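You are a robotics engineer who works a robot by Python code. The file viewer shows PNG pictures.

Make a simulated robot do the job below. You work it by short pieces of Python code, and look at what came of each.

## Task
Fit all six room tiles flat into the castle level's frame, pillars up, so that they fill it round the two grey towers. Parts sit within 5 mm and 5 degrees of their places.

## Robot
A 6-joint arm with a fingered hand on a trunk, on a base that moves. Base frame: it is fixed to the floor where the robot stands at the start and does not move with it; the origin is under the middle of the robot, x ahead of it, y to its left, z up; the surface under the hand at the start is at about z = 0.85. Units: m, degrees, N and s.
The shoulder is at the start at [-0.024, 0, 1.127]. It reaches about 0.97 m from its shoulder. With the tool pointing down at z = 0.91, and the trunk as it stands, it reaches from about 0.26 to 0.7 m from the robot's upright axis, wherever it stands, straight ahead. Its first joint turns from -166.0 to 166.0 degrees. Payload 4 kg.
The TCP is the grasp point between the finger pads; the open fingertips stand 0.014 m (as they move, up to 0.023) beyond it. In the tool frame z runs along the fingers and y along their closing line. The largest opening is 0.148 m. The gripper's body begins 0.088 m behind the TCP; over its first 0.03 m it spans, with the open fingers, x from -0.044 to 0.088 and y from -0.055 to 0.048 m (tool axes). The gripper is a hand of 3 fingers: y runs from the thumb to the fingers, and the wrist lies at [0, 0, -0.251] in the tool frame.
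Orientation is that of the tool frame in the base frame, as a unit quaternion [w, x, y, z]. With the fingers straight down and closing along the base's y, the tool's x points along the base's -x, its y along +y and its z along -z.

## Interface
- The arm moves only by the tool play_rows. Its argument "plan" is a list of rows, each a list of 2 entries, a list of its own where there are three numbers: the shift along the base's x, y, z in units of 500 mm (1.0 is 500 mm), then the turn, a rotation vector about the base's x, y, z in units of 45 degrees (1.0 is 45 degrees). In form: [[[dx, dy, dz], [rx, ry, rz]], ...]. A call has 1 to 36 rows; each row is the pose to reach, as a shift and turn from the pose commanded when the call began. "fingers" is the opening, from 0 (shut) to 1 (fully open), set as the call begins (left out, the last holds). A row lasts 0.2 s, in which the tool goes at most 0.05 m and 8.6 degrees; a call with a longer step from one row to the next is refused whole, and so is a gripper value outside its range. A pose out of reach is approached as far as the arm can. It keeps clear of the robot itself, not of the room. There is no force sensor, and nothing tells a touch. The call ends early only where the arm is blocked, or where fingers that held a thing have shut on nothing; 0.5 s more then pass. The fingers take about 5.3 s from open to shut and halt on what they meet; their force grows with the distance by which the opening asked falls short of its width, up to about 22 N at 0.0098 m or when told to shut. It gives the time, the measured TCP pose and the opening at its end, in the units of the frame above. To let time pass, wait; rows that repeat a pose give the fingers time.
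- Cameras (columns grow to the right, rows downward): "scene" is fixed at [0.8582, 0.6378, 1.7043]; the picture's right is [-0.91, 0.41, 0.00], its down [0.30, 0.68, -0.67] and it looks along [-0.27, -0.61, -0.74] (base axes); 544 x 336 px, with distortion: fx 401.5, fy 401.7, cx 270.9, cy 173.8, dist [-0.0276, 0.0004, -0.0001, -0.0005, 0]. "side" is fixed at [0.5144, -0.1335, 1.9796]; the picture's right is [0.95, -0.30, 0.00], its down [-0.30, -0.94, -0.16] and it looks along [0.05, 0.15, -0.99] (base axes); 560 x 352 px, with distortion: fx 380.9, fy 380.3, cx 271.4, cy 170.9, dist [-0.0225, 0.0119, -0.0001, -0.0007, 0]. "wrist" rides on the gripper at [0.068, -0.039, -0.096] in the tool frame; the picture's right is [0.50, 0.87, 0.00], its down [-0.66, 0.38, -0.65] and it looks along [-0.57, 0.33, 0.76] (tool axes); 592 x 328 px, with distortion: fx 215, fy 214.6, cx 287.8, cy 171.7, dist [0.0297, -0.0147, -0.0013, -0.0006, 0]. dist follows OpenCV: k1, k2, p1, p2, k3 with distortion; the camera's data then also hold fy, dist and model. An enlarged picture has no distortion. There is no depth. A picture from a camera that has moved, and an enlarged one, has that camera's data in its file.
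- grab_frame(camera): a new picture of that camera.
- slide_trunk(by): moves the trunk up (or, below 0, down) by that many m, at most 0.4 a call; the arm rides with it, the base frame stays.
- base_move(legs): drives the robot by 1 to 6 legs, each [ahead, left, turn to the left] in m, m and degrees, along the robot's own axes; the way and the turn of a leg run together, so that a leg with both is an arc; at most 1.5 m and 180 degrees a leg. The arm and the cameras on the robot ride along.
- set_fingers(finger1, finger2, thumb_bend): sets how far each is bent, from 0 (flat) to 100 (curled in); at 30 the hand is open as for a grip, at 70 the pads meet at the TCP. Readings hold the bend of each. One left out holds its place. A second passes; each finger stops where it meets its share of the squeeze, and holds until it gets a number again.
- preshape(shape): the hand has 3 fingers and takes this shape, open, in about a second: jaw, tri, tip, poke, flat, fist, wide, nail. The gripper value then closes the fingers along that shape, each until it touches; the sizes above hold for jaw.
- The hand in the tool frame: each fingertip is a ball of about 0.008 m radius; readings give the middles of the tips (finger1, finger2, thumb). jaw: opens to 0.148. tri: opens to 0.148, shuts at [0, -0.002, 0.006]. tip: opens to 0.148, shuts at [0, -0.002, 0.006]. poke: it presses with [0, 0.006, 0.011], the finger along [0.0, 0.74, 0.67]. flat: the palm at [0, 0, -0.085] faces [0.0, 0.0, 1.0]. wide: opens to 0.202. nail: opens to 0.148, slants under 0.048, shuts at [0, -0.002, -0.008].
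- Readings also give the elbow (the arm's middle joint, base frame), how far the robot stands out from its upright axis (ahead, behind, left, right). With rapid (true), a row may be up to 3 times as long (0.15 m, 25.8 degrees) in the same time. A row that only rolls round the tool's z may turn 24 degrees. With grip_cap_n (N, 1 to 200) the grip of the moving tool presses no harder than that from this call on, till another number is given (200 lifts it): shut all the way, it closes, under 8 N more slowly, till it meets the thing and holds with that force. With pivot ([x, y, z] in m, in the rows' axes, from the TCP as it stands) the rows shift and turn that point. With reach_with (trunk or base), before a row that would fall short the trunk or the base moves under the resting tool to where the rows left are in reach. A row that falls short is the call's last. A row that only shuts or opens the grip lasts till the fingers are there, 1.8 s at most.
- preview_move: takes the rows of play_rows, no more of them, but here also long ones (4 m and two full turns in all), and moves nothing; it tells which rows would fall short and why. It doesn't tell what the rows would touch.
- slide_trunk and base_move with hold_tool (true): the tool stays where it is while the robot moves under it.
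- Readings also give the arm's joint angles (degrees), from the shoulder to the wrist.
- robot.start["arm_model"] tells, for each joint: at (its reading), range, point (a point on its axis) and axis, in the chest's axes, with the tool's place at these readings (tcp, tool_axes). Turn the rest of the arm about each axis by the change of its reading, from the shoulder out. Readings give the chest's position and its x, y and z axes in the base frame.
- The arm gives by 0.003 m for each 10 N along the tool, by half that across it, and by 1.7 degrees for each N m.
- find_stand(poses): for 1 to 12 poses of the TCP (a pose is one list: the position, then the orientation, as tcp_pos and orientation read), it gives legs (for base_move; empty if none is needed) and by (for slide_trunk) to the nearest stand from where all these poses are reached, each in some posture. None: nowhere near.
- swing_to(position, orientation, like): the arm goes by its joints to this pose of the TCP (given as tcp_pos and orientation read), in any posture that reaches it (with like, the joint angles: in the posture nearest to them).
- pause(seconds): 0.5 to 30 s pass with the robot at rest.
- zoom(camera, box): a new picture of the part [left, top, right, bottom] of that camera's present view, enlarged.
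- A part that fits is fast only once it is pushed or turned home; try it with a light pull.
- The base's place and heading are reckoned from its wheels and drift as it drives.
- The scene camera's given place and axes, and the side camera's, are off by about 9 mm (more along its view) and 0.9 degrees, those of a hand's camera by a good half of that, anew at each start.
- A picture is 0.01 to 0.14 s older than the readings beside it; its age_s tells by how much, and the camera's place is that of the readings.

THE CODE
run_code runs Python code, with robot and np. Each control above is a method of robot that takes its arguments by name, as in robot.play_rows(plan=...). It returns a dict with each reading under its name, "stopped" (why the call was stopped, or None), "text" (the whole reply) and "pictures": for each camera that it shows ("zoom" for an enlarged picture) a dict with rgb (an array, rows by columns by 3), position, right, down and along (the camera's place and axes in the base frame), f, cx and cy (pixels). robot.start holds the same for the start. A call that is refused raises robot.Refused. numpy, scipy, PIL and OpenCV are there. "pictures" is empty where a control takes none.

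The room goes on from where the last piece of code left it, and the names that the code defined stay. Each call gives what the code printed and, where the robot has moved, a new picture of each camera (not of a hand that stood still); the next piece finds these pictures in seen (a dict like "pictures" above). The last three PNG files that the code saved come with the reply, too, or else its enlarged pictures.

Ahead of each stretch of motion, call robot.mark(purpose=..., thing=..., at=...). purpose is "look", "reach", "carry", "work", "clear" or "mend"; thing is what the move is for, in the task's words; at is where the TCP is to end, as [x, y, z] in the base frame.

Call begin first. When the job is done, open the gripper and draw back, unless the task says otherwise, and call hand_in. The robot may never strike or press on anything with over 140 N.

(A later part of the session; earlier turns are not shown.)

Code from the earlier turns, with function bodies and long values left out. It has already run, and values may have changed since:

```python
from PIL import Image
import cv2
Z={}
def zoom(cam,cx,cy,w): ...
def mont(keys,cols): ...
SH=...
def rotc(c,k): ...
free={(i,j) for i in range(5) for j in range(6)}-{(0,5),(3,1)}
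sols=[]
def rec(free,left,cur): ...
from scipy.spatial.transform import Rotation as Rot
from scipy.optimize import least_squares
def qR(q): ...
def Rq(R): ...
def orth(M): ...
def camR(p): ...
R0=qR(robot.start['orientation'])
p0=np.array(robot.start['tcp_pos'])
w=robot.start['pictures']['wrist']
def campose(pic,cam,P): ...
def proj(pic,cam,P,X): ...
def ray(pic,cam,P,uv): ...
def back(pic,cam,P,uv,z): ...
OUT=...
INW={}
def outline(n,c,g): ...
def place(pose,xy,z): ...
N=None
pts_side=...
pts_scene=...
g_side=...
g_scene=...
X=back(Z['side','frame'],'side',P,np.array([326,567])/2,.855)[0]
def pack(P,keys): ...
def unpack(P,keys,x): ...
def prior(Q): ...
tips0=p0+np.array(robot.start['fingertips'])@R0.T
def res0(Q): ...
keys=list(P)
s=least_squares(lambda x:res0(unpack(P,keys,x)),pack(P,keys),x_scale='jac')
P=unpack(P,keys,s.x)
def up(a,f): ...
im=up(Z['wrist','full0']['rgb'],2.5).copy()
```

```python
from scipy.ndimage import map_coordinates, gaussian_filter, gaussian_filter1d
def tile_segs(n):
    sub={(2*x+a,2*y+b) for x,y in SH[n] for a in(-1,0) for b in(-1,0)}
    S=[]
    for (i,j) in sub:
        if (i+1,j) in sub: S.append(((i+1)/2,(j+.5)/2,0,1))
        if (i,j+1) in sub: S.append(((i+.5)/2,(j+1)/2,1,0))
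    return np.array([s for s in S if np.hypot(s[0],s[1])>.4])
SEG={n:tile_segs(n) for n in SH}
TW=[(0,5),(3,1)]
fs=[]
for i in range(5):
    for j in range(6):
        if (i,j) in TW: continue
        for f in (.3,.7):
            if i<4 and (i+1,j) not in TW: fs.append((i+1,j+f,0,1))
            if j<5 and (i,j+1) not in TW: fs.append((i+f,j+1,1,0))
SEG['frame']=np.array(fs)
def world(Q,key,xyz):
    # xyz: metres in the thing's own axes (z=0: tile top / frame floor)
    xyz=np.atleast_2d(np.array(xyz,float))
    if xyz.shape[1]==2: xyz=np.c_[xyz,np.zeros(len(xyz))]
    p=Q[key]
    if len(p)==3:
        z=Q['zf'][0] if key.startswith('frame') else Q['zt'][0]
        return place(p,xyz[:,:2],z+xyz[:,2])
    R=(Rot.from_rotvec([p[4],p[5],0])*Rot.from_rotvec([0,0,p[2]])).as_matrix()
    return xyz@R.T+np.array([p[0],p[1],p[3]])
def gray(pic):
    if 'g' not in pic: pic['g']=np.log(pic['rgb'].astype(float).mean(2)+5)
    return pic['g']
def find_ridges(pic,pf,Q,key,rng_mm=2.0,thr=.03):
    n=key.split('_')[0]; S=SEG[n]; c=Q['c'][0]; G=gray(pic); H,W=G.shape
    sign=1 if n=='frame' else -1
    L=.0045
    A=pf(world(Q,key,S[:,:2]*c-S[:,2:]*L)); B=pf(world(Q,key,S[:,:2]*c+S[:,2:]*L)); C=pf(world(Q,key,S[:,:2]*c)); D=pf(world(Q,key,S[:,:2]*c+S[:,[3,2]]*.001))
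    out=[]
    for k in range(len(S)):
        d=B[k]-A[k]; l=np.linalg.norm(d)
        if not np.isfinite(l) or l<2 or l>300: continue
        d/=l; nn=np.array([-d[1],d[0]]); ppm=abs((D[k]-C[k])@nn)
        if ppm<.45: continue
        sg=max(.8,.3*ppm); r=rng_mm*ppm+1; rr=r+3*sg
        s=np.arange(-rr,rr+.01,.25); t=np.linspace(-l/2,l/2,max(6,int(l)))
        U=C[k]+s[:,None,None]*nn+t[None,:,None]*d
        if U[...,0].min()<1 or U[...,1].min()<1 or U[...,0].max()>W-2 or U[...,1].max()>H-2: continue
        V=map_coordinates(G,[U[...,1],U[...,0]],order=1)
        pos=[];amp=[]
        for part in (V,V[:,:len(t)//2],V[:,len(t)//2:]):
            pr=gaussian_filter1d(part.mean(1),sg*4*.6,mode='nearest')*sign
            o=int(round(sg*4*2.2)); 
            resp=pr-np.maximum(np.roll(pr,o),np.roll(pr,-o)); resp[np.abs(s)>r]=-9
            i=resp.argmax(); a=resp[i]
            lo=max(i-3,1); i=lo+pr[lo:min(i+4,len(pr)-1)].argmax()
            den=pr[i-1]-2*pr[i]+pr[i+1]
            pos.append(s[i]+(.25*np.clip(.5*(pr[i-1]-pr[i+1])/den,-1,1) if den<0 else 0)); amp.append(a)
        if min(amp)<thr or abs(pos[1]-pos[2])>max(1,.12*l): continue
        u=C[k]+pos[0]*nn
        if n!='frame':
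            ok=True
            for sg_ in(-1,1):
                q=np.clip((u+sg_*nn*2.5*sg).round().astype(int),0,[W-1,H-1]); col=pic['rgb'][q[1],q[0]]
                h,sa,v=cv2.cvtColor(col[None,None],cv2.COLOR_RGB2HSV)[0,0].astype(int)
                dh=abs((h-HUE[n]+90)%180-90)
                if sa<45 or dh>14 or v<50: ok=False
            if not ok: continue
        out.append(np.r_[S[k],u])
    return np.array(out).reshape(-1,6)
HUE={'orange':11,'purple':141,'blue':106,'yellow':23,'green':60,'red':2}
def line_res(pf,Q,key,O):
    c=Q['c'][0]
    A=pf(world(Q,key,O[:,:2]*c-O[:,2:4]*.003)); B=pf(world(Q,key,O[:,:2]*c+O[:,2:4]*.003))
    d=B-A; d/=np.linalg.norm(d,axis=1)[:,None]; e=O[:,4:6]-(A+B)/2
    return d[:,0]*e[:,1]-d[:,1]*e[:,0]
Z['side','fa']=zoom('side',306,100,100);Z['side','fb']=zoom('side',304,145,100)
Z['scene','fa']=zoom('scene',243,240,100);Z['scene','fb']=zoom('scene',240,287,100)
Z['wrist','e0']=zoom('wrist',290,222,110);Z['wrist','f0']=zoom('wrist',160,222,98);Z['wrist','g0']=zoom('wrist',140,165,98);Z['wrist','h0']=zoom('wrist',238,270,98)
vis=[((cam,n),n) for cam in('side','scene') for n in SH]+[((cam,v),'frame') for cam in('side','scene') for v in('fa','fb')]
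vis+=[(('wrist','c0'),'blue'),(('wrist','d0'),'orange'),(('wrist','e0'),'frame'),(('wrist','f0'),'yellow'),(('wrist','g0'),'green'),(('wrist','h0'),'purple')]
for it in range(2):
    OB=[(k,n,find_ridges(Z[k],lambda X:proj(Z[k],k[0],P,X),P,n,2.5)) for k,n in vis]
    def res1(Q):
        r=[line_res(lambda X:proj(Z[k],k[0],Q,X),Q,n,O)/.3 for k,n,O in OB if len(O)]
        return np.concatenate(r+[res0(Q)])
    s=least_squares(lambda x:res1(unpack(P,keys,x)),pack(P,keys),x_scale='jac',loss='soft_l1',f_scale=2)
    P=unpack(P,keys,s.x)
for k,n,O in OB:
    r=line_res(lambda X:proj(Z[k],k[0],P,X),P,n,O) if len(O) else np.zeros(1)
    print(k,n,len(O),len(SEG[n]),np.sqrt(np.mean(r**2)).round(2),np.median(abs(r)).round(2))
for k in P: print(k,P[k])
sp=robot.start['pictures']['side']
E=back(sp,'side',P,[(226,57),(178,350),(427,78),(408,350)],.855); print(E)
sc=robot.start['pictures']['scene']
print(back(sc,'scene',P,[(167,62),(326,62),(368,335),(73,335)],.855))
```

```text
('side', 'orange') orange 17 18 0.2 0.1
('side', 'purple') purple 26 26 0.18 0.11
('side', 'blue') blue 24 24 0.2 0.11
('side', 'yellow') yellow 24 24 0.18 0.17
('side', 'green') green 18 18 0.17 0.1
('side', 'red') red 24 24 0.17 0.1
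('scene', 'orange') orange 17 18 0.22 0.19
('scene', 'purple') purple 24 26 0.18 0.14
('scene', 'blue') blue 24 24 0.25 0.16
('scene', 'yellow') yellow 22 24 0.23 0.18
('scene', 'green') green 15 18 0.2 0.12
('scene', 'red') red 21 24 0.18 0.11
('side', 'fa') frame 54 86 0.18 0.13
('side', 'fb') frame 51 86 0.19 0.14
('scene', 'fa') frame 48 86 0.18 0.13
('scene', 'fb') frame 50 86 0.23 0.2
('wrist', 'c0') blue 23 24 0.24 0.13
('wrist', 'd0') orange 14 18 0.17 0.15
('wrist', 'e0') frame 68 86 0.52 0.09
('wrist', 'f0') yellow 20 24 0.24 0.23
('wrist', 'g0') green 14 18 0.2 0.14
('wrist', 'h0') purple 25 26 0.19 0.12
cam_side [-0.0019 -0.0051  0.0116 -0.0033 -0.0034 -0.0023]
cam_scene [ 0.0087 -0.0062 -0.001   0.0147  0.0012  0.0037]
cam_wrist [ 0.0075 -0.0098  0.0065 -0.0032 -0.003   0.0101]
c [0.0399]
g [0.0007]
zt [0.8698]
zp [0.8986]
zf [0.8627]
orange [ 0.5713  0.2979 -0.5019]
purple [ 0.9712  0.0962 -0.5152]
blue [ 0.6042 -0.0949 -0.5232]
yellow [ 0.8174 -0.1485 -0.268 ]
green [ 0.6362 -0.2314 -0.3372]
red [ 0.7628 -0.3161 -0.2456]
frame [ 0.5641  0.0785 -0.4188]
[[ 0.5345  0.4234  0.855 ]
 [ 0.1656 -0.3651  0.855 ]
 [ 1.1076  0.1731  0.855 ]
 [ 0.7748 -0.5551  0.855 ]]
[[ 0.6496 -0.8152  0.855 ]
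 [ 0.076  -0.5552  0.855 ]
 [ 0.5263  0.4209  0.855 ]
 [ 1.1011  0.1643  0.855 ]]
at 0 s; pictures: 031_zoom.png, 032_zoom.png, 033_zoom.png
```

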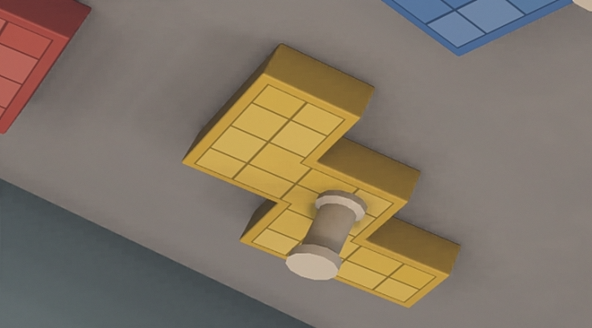

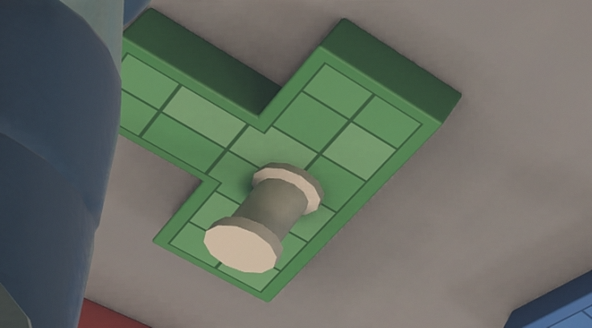

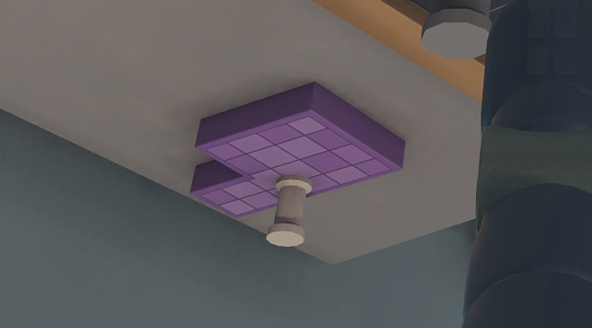

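```python
def find_step(pic,pf,A,B,n=8,r=4,thr=4):
    I=pic['rgb'].astype(float); H,W,_=I.shape; out=[]
    for f in np.linspace(0,1,n+2)[1:-1]:
        U=pf(np.array([A+(B-A)*(f-.4/(n+1)),A+(B-A)*(f+.4/(n+1))])); d=U[1]-U[0]; l=np.linalg.norm(d); d/=l; nn=np.array([-d[1],d[0]]); C=U.mean(0)
        s=np.arange(-r-1,r+1.01,.25); t=np.linspace(-l/2,l/2,8)
        G=C+s[:,None,None]*nn+t[None,:,None]*d
        if G[...,0].min()<1 or G[...,1].min()<1 or G[...,0].max()>W-2 or G[...,1].max()>H-2: continue
        pr=np.stack([map_coordinates(I[...,c],[G[...,1],G[...,0]],order=1).mean(1) for c in range(3)],1)
        g=np.linalg.norm(gaussian_filter1d(pr,2.5,axis=0,order=1,mode='nearest'),axis=1)*4
        i=4+g[4:-4].argmax()
        if g[i]<thr or i in(4,len(s)-5): continue
        den=g[i-1]-2*g[i]+g[i+1]
        out.append(C+nn*(s[i]+.25*.5*(g[i-1]-g[i+1])/den))
    return np.array(out).reshape(-1,2)
def dist_line(pf,A,B,O):
    U=pf(np.array([A,B])); d=U[1]-U[0]; d/=np.linalg.norm(d); e=O-U[0]; return d[0]*e[:,1]-d[1]*e[:,0]
def PF(k,Q=None): return lambda X:proj(Z[k],k[0],P if Q is None else Q,X)
c=P['c'][0]
# bottom corners of tiles
def zfit(k,key,xy,uv):
    return least_squares(lambda z:(PF(k)(world(P,key,[xy[0],xy[1],z[0]]))[0]-uv),[0.],x_scale=.001)
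for k,n,vi,uv in ((('wrist','g0'),'green',0,(461,94)),(('wrist','g0'),'green',7,(345,18)),(('wrist','f0'),'yellow',7,(281,44)),(('wrist','f0'),'yellow',2,(460,246)),(('wrist','h0'),'purple',5,(315,82))):
    s=zfit(k,n,outline(n,c,.0007)[vi],uv); print('bottom',s.x,s.fun)
for k,xy,uv in ((('scene','tw1'),(3.5,1.5),(394/1.5,169/1.5)),(('scene','tw2'),(.5,5.5),((1294-888)/1.5,176/1.5))):
    s=zfit(k,'frame',np.array(xy)*c,uv); print('tower top',s.x,s.fun)
    X=back(Z[k],k[0],P,[(uv[0]-38,uv[1]),(uv[0]+38,uv[1])],P['zf'][0]+s.x[0]); print(np.linalg.norm(X[0]-X[1]))
s=zfit(('scene','tw1'),'frame',np.array([3.02,1.98])*c,(473/1.5,307/1.5)); print('tower base',s.x,s.fun)
X=back(Z['side','blue'],'side',P,[(229,190),(267,190)],P['zp'][0]); print('cap',np.linalg.norm(X[0]-X[1]))
# tile gap
ED=[]
for k,n in vis:
    if n=='frame': continue
    V=world(P,n,outline(n,c,.0007))
    for i in range(len(V)):
        O=find_step(Z[k],PF(k),V[i],V[(i+1)%len(V)],5,2.5)
        if len(O): ED.append((k,n,i,O))
def rg(x,sel):
    r=[]
    for k,n,i,O in ED:
        if k[0]!=sel: continue
        V=world(P,n,outline(n,c,x[0])); r+=list(dist_line(PF(k),V[i],V[(i+1)%len(V)],O))
    return np.array(r)
for sel in('side','scene','wrist'):
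    s=least_squares(rg,[.0007],x_scale=.001,loss='soft_l1',f_scale=.3,args=(sel,)); print('gap',sel,s.x*1000,np.median(abs(s.fun)))
# rim
def rim(x): return world(P,'frame',[[-x[0],-x[1],x[4]],[5*c+x[2],-x[1],x[4]],[5*c+x[2],6*c+x[3],x[4]],[-x[0],6*c+x[3],x[4]]])
x=np.array([.001]*4+[.008])
for it in range(2):
    V=rim(x); RE=[(k,i,find_step(Z[k],PF(k),V[i],V[(i+1)%4],20,5,10)) for k,n in vis if n=='frame' for i in range(4)]
    s=least_squares(lambda x:np.concatenate([dist_line(PF(k),rim(x)[i],rim(x)[(i+1)%4],O) for k,i,O in RE]),x,x_scale=.001,loss='soft_l1',f_scale=.3); x=s.x
print('rim',x*1000,np.median(abs(s.fun)))
SOL=sols[0]
def Rz(a): return Rot.from_rotvec([0,0,a]).as_matrix()
RD=np.diag([-1.,1,-1])
def tq(yaw): return Rq(Rz(np.radians(yaw))@RD)
tg={n:world(P,'frame',(np.array(o)+.5)*c)[0] for n,(o,k) in SOL.items()}
poses=[[*P[n][:2],.88,*tq(0)] for n in SH]+[[*tg[n][:2],.885,*tq(0)] for n in SH]
poses=[[float(a) for a in p] for p in poses]
print(tg)
print(robot.find_stand(poses=poses))
for i,n in enumerate(SH): print(n,robot.find_stand(poses=[poses[i],poses[i+6]])['text'])
```

```text
bottom [-0.0153] [1.1362 0.7902]
bottom [-0.0156] [-1.711 -1.501]
bottom [-0.0151] [-1.6451 -0.9679]
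bottom [-0.0152] [0.9592 0.3751]
bottom [-0.015] [-0.3212 -0.0534]
tower top [0.0528] [-0.6099  0.086 ]
0.02979380575524147
tower top [0.0535] [-0.071  -0.0014]
0.02654111940695279
tower base [0.0172] [-1.1797  0.142 ]
cap 0.021347225195202754
gap side [0.8686] 0.3961991410582692
gap scene [0.7829] 0.6169045624311402
gap wrist [0.7304] 1.0500311068938544
rim [0.3953 0.1831 0.2681 0.3296 8.4746] 0.09968565985986544
{'yellow': array([0.643 , 0.1089, 0.8627]), 'orange': array([0.639 , 0.1979, 0.8627]), 'blue': array([0.6632, 0.0562, 0.8627]), 'purple': array([0.7119, 0.1655, 0.8627]), 'red': array([0.7807, 0.2221, 0.8627]), 'green': array([0.7685, 0.0966, 0.8627])}
{'stopped': None, 'text': 'legs: [[0.45, 0.0, 0.0]]\nby: -0.2', 'legs': [[0.45, 0.0, 0.0]], 'by': -0.2, 'pictures': {}}
orange legs: [[0.15, 0.0, 0.0]]
by: 0.0
purple legs: [[0.45, 0.075, 0.0]]
by: -0.2
blue legs: [[0.15, 0.0, 0.0]]
by: 0.0
yellow legs: [[0.3, -0.15, 0.0]]
by: -0.2
green legs: [[0.225, 0.075, 0.0]]
by: 0.0
red legs: [[0.375, 0.0, 0.0]]
by: -0.2
at 0 s; pictures: scene, wrist, side
```

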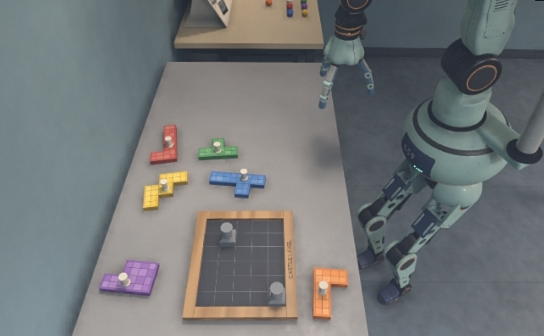

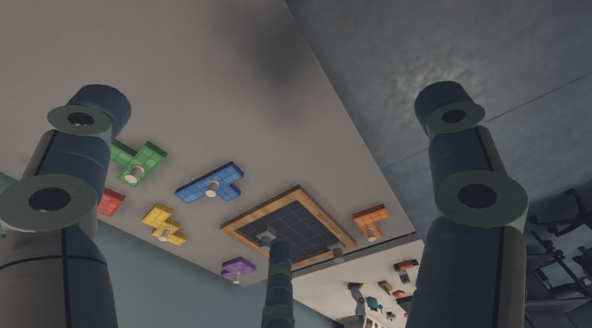

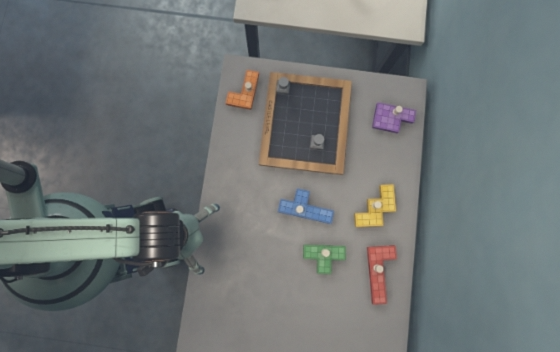

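```python
for r_ in (.6,.66,.68,.69,.70,.72,.76):
    d=(np.array([r_,0,.885])-p0)/.5
    print(r_,robot.preview_move(plan=[[list(map(float,d)),[0,0,0]]])['text'])
Z['scene','body']=zoom('scene',440,200,400)
Z['side','body']=zoom('side',110,250,230)
Z['scene','legs']=zoom('scene',420,240,230)
Image.fromarray(up(mont([('scene','body'),('side','body'),('scene','legs')],2),1.6)).save('m.png')
```

```text
0.6 every row is in reach
fingertips at the last pose, as now bent (base frame): [[0.53, 0.041, 0.878], [0.672, 0.041, 0.878], [0.601, -0.082, 0.878]]
0.66 every row is in reach
fingertips at the last pose, as now bent (base frame): [[0.59, 0.041, 0.878], [0.732, 0.041, 0.878], [0.661, -0.082, 0.878]]
0.68 every row is in reach
fingertips at the last pose, as now bent (base frame): [[0.61, 0.041, 0.878], [0.752, 0.041, 0.878], [0.681, -0.082, 0.878]]
0.69 every row is in reach
fingertips at the last pose, as now bent (base frame): [[0.62, 0.041, 0.878], [0.762, 0.041, 0.878], [0.691, -0.082, 0.878]]
0.7 every row is in reach
fingertips at the last pose, as now bent (base frame): [[0.63, 0.041, 0.878], [0.772, 0.041, 0.878], [0.701, -0.082, 0.878]]
0.72 would fall short: row 1 (row 1: the arm is stretched; short by 0.023 m and 0.0 degrees; no clear posture reaches the last pose from here; it does with the base 0.1 m ahead and 0.0 to the left; it does with the tool turned by [21.0, -21.0, 0.0] degrees about the base axes; with reach_with the robot looks for a place from which the rows are in reach)
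fingertips at the last pose, as now bent (base frame): [[0.65, 0.041, 0.878], [0.792, 0.041, 0.878], [0.721, -0.082, 0.878]]
0.76 would fall short: row 1 (row 1: the arm is stretched; short by 0.069 m and 0.0 degrees; no clear posture reaches the last pose from here; it does with the base 0.2 m ahead and 0.0 to the left; it does with the tool turned by [0.0, -30.0, 0.0] degrees about the base axes; with reach_with the robot looks for a place from which the rows are in reach)
fingertips at the last pose, as now bent (base frame): [[0.69, 0.041, 0.878], [0.832, 0.041, 0.878], [0.761, -0.082, 0.878]]
at 0 s; pictures: scene, wrist, side, m.png
```

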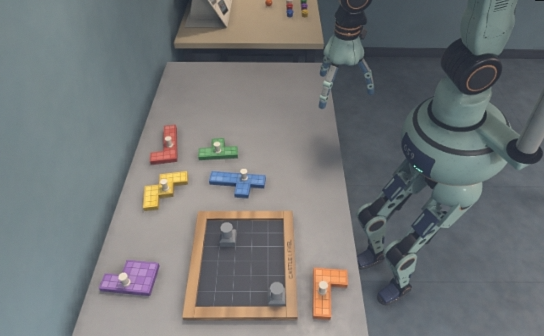

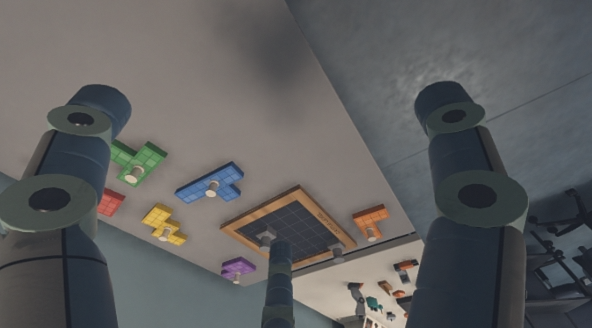

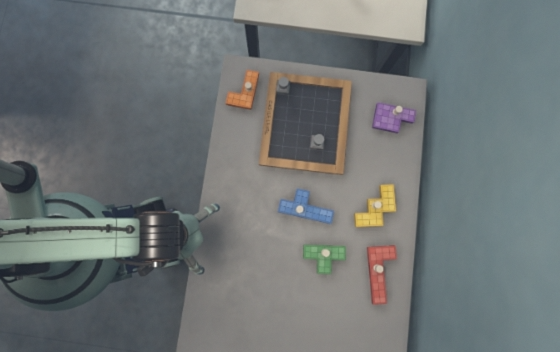

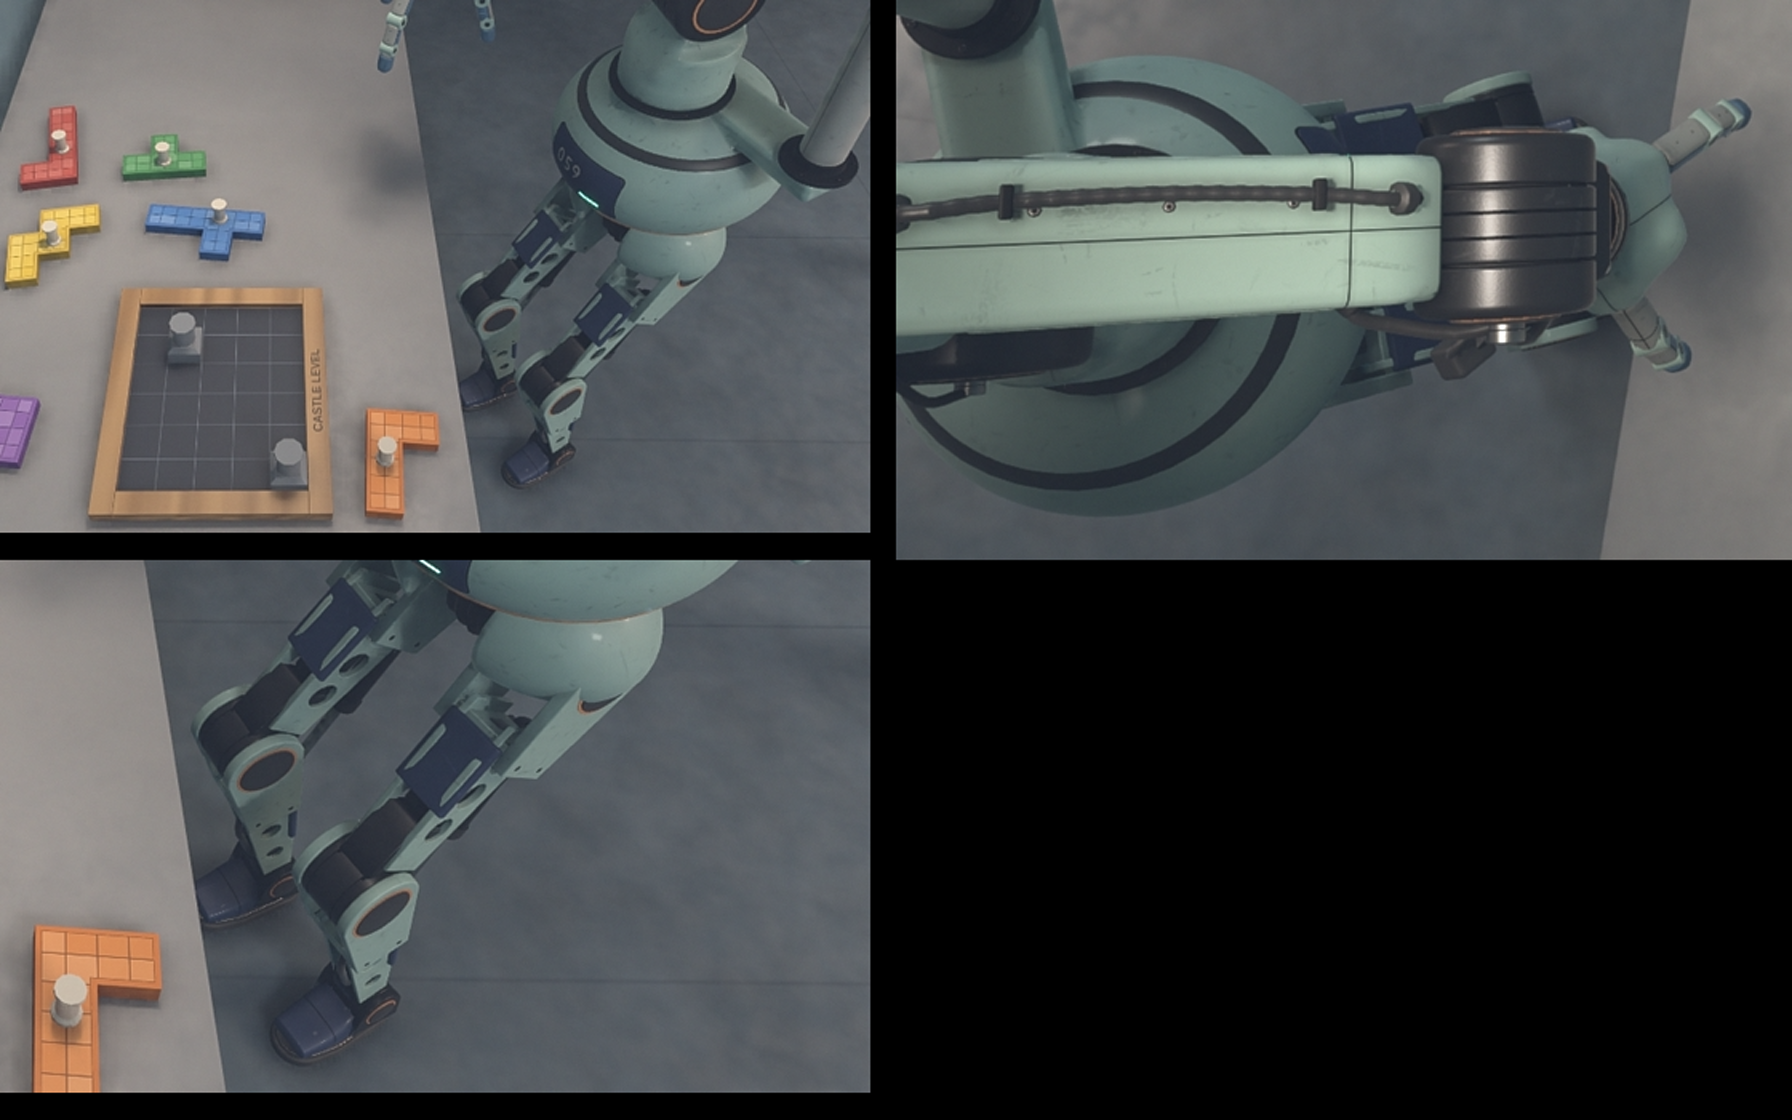

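```python
ta=np.radians(-24.9); TU=np.array([np.cos(ta),np.sin(ta)]); TV=np.array([-np.sin(ta),np.cos(ta)])
def uvT(X): X=np.atleast_2d(X); return np.c_[X[:,:2]@TU,X[:,:2]@TV]
print(uvT(E))
cp=np.array(robot.start['chest position']); CA=np.array(robot.start['chest axes']).T
sil=[(('side','body'),(np.array([(1100,60),(1150,55),(1220,68),(1290,112),(1355,355),(1320,410),(1260,465),(1190,503),(1110,517),(1030,503),(960,465),(915,420)])-(896,0))/1.6),
(('scene','body'),np.array([(600,55),(570,85),(555,120),(556,160),(570,190),(620,225),(670,233),(720,225),(765,200),(785,100),(760,65)])/1.6)]
def rs(x):
    C=cp+CA@np.array([x[0],0,x[1]]); r=[]
    for k,uv in sil:
        t,d=ray(Z[k],k[0],P,uv); o=(CA.T@(t-C))/x[2:5]; dd=(d@CA)/x[2:5]; dd/=np.linalg.norm(dd,axis=1)[:,None]
        r+=list((np.linalg.norm(np.cross(dd,o),axis=1)-1)*.18)
    return np.r_[r,x[0]*.1]
s=least_squares(rs,[0,-.33,.18,.2,.15]); print(s.x,abs(s.fun).max(),cp+CA@np.array([s.x[0],0,s.x[1]]))
print('toe L',back(Z['scene','legs'],'scene',P,np.array([(275,1040-560),(305,1062-560),(398,1015-560)])/1.6,0.01))
t,d=ray(Z['scene','legs'],'scene',P,np.array([(383,912-560),(268,770-560)])/1.6)
for y in(.14,.16,.18): print('knee L',t+d[0]*(y-t[1])/d[0,1])
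t2,d2=ray(Z['side','body'],'side',P,np.array([(1500-896,80)])/1.6)
s=least_squares(lambda a:t+d[0]*a[0]-t2-d2[0]*a[1],[1,1]); print(t+d[0]*s.x[0],s.fun)
Z['wrist','edge1']=zoom('wrist',405,215,98); Z['wrist','edge2']=zoom('wrist',355,125,130); Z['wrist','edge3']=zoom('wrist',305,40,140); Z['side','end']=zoom('side',325,55,240)
Image.fromarray(up(np.clip(mont([('wrist','edge1'),('wrist','edge2'),('wrist','edge3'),('side','end')],2)*1.6,0,255).astype(np.uint8),1.4)).save('m.png')
for v in(.55,.3,0,-.42):
    xy=.32*TU+v*TV; print(v,PF(('wrist','full0'))(np.array([*xy,0])))
```

```text
[[ 0.3065  0.6091]
 [ 0.3039 -0.2614]
 [ 0.9318  0.6233]
 [ 0.9365 -0.1772]]
[ 0.0028 -0.2873  0.1666  0.1665  0.1319] 0.008623250743902057 [-0.0887  0.0006  0.8464]
toe L [[ 0.0732  0.0861  0.01  ]
 [ 0.0565  0.1243  0.01  ]
 [-0.0835  0.1208  0.01  ]]
knee L [0.0692 0.14   0.3908]
knee L [0.1006 0.16   0.4438]
knee L [0.1319 0.18   0.4968]
[0.0763 0.1445 0.4027] [-0.0104  0.0061  0.0039]
0.55 [[339.0292  94.2583]]
0.3 [[316.1191  53.2556]]
0 [[279.3596 -12.7281]]
-0.42 [[ 200.6288 -147.4275]]
at 0 s; pictures: m.png
```

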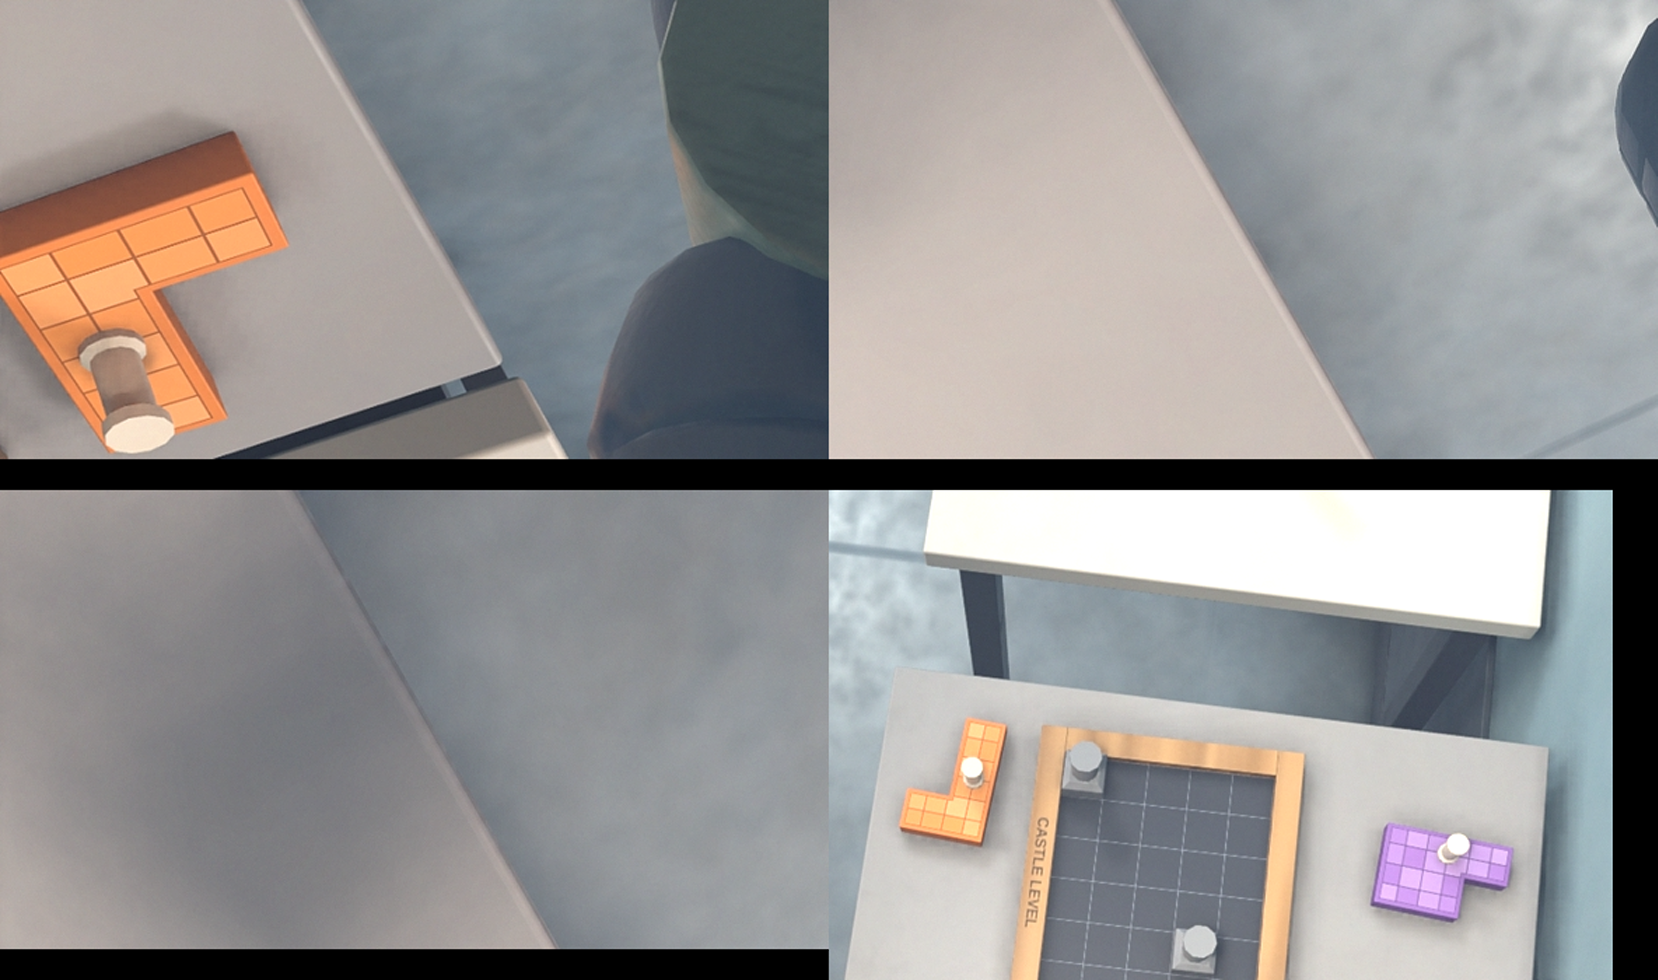

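```python
t,d=ray(Z['scene','body'],'scene',P,np.array([(588,199),(568,163)])/1.6)
for dd in d: print('front',t+dd*(0-t[1])/dd[1])
AM=robot.start['arm_model']; AP=np.array(AM['point']); AA=np.array(AM['axis']); AT=np.array(AM['at']); JI=[0,1,3,4,5,6]
def fk(q,cpos,CAx):
    p=np.array(AM['tcp']); R=np.array(AM['tool_axes']).T
    for i in JI[::-1]:
        M=Rot.from_rotvec(AA[i]/np.linalg.norm(AA[i])*np.radians(q[i]-AT[i])).as_matrix(); p=AP[i]+M@(p-AP[i]); R=M@R
    return cpos+CAx@p, CAx@R
def ik(p,R,q0,cpos,CAx):
    def f(x):
        q=np.zeros(7); q[JI]=x; a,b=fk(q,cpos,CAx); return np.r_[a-p,.3*Rot.from_matrix(orth(b@R.T)).as_rotvec()]
    rg=np.array(AM['range'])[JI]
    s=least_squares(f,np.clip(np.array(q0)[JI],rg[:,0]+.01,rg[:,1]-.01),bounds=(rg[:,0],rg[:,1])); q=np.zeros(7); q[JI]=s.x; return q,np.linalg.norm(s.fun)
for u_,v_ in((.19,.28),(.195,.283)):
    b=u_*TU+v_*TV; cpos=np.r_[b,0]+Rz(ta)@cp; CAx=Rz(ta)@CA
    print(b)
    for n in SH:
        q,e=ik(np.r_[P[n][:2],.891],Rz(np.radians(-90))@RD,AT,cpos,CAx); q2,e2=ik(np.r_[P[n][:2],.95],Rz(np.radians(-90))@RD,AT,cpos,CAx)
        print(n,uvT(P[n])[0],q.round(0),round(e,4),q2[3].round(0),round(e2,4))
Z['scene','front']=zoom('scene',425,150,130)
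Image.fromarray(up(Z['scene','front']['rgb'],2)).save('m.png')
```

```text
front [0.03   0.     0.7528]
front [0.1005 0.     0.8583]
[0.2902 0.174 ]
orange [0.3928 0.5107] [-46.  17.   0. 139. -17.  19.  37.] 0.0 138.0 0.0
purple [0.8404 0.4962] [-18.  65.   0.  36.  -2.  73.  -6.] 0.0 33.0 0.0
blue [0.588  0.1683] [ 15.  25.   0. 118.   4.  30. -43.] 0.0 117.0 0.0
yellow [0.8039 0.2095] [  6.  49.   0.  67.   1.  56. -32.] 0.0 66.0 0.0
green [0.6745 0.0579] [ 24.  38.   0.  92.   4.  43. -52.] 0.0 91.0 0.0
red [0.825  0.0345] [ 21.  63.   0.  39.   3.  71. -46.] 0.0 37.0 0.0
[0.296  0.1746]
orange [0.3928 0.5107] [-46.  17.   0. 140. -17.  18.  37.] 0.0 139.0 0.0
purple [0.8404 0.4962] [-18.  63.   0.  40.  -2.  70.  -6.] 0.0 37.0 0.0
blue [0.588  0.1683] [ 16.  25.   0. 119.   4.  29. -44.] 0.0 118.0 0.0
yellow [0.8039 0.2095] [  7.  48.   0.  69.   1.  55. -32.] 0.0 67.0 0.0
green [0.6745 0.0579] [ 24.  38.   0.  93.   5.  43. -52.] 0.0 92.0 0.0
red [0.825  0.0345] [ 21.  62.   0.  42.   3.  70. -47.] 0.0 39.0 0.0
at 0 s; pictures: m.png
```

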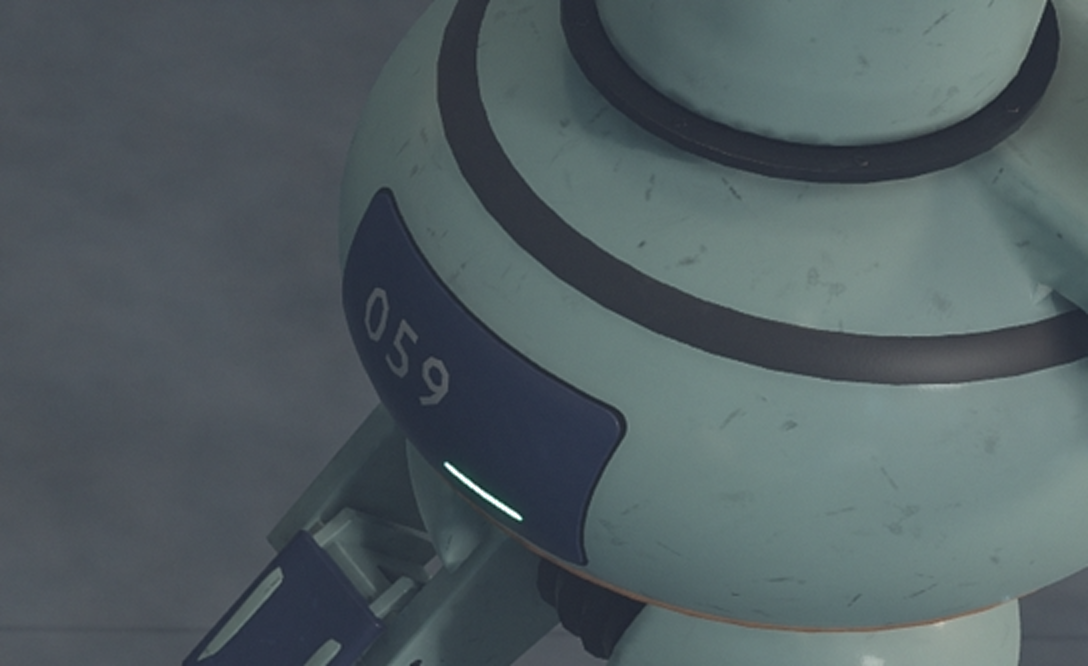

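```python
b=.175*TU+.21*TV
leg=(Rz(-ta/2)@np.r_[b,0])[:2]/np.sinc(ta/2/np.pi)
print(b,leg)
robot.mark(purpose='reach',thing='blue room tile',at=[float(P['blue'][0]),float(P['blue'][1]),.891])
r=robot.base_move(legs=[[float(leg[0]),float(leg[1]),float(np.degrees(ta))]])
print(r['text']); last=r
```

```text
[0.2472 0.1168] [0.2179 0.1687]
time: 2.5
tcp_pos: [0.5135, -0.0988, 1.1038]
orientation: [0.0, 0.214, 0.977, 0.0]
grip_width: 0.1476
shape: jaw
bend: [30.0, 30.0, 30.0]
fingertips: [[0.071, 0.0408, 0.006], [-0.0712, 0.0404, 0.006], [0.0, -0.0817, 0.0057]]
joint angles: [14.1, -5.1, 0.0, 118.6, 2.1, 59.2, -105.1]
elbow: [0.2681, 0.1024, 1.499]
trunk travel left (down, up): [-0.277, 0.04]
robot x, y, heading: [0.2433, 0.1153, -24.3]
stands out: [0.419, 0.276, 0.355, 0.26]
chest position: [0.194, 0.1398, 1.1316]
chest axes: [[0.9017, -0.4121, -0.1307], [0.4157, 0.9095, -0.0002], [0.119, -0.0541, 0.9914]]
at 2 s; pictures: scene, wrist, side
```

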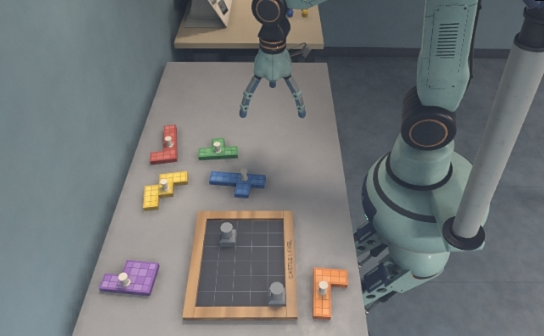

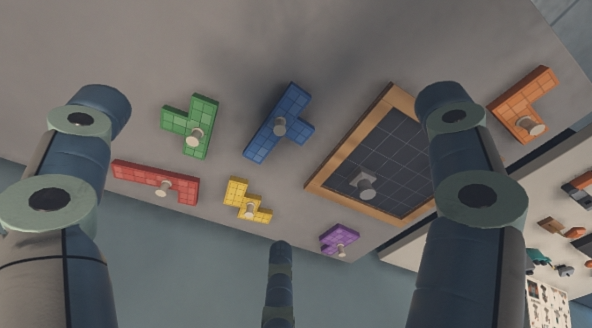

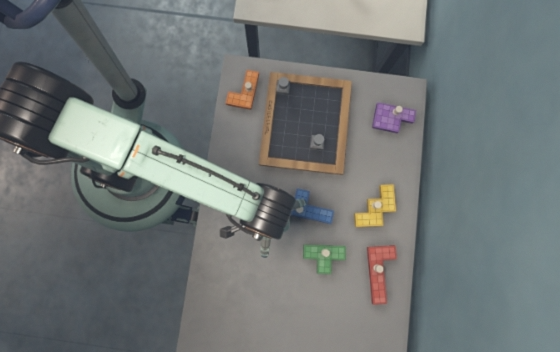

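```python
w=seen['wrist']; print({a:b for a,b in w.items() if a not in('rgb','g')})
R1=qR(last['orientation']); p1=np.array(last['tcp_pos'])
print(R1.T@(w['position']-p1)); print(R1.T@camR(w))
print(fk(last['joint angles'],np.array(last['chest position']),np.array(last['chest axes']).T))
print({k:v for k,v in last.items() if k not in('text','pictures')})
def zoom_on(cam,full,Q,X,minw=None,pad=1.15):
    U=proj(full,cam,Q,X); W,H={'side':(560,352),'scene':(544,336),'wrist':(592,328)}[cam]
    lo=np.clip(U.min(0),0,[W,H]); hi=np.clip(U.max(0),0,[W,H]); w=max((hi[0]-lo[0]),(hi[1]-lo[1])*W/H)*pad
    return zoom(cam,*(lo+hi)/2,min(max(w,minw or W/6),W*.7))
def extent(Q,key):
    n=key.split('_')[0]
    return world(Q,key,np.array([(0,0),(5,0),(5,6),(0,6)])*c if n=='frame' else outline(n,c,0))
for n in list(SH)+['frame']: Z['wrist',n+'1']=zoom_on('wrist',w,P,extent(P,n))
Z['scene','hand1']=zoom('scene',273,90,110)
def overlay(pic,pf,Q,keys,f=1):
    im=up(pic['rgb'],f).copy()
    for key in keys:
        n=key.split('_')[0]
        V=world(Q,key,np.array([(0,0),(5,0),(5,6),(0,6)])*Q['c'][0] if n=='frame' else outline(n,Q['c'][0],.00075))
        V=np.concatenate([np.linspace(V[i],V[(i+1)%len(V)],12) for i in range(len(V))])
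        U=np.clip((pf(V)+.5)*f-.5,-5000,5000)
        cv2.polylines(im,[(U*16).round().astype(np.int32)],True,(255,255,255),1,cv2.LINE_AA,4)
    return im
def grid(ims,cols):
    h=max(i.shape[0] for i in ims); w=max(i.shape[1] for i in ims); rows=(len(ims)+cols-1)//cols
    M=np.zeros((rows*h,cols*w,3),np.uint8)
    for n,i in enumerate(ims): M[(n//cols)*h:(n//cols)*h+i.shape[0],(n%cols)*w:(n%cols)*w+i.shape[1]]=i
    return M
Image.fromarray(grid([overlay(Z['wrist',n+'1'],PF(('wrist',n+'1')),P,[n]) for n in list(SH)+['frame']]+[Z['scene','hand1']['rgb']],3)).save('m.png')
```

```text
{'position': array([ 0.4359, -0.1052,  1.2013]), 'right': array([-0.0955,  0.9954, -0.0003]), 'down': array([0.7541, 0.0725, 0.6528]), 'along': array([ 0.6498,  0.062 , -0.7576]), 'f': 215.0, 'cx': 287.8, 'cy': 171.7, 'fy': 214.6, 'dist': array([ 0.0297, -0.0147, -0.0013, -0.0006,  0.    ]), 'model': 'radial', 'age_s': 0.034}
[ 0.0678 -0.0383 -0.0975]
[[ 0.5028 -0.6547 -0.5644]
 [ 0.8644  0.3811  0.328 ]
 [ 0.0003 -0.6528  0.7576]]
(array([ 0.5139, -0.0968,  1.1053]), array([[-0.9098,  0.4149,  0.    ],
       [ 0.4149,  0.9099, -0.0008],
       [-0.0004, -0.0007, -0.9999]]))
{'stopped': None, 'time': 2.5, 'tcp_pos': [0.5135, -0.0988, 1.1038], 'orientation': [0.0, 0.214, 0.977, 0.0], 'grip_width': 0.1476, 'shape': 'jaw', 'bend': [30.0, 30.0, 30.0], 'fingertips': [[0.071, 0.0408, 0.006], [-0.0712, 0.0404, 0.006], [0.0, -0.0817, 0.0057]], 'joint angles': [14.1, -5.1, 0.0, 118.6, 2.1, 59.2, -105.1], 'elbow': [0.2681, 0.1024, 1.499], 'trunk travel left (down, up)': [-0.277, 0.04], 'robot x, y, heading': [0.2433, 0.1153, -24.3], 'stands out': [0.419, 0.276, 0.355, 0.26], 'chest position': [0.194, 0.1398, 1.1316], 'chest axes': [[0.9017, -0.4121, -0.1307], [0.4157, 0.9095, -0.0002], [0.119, -0.0541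, 0.9914]]}
at 2 s; pictures: m.png
```

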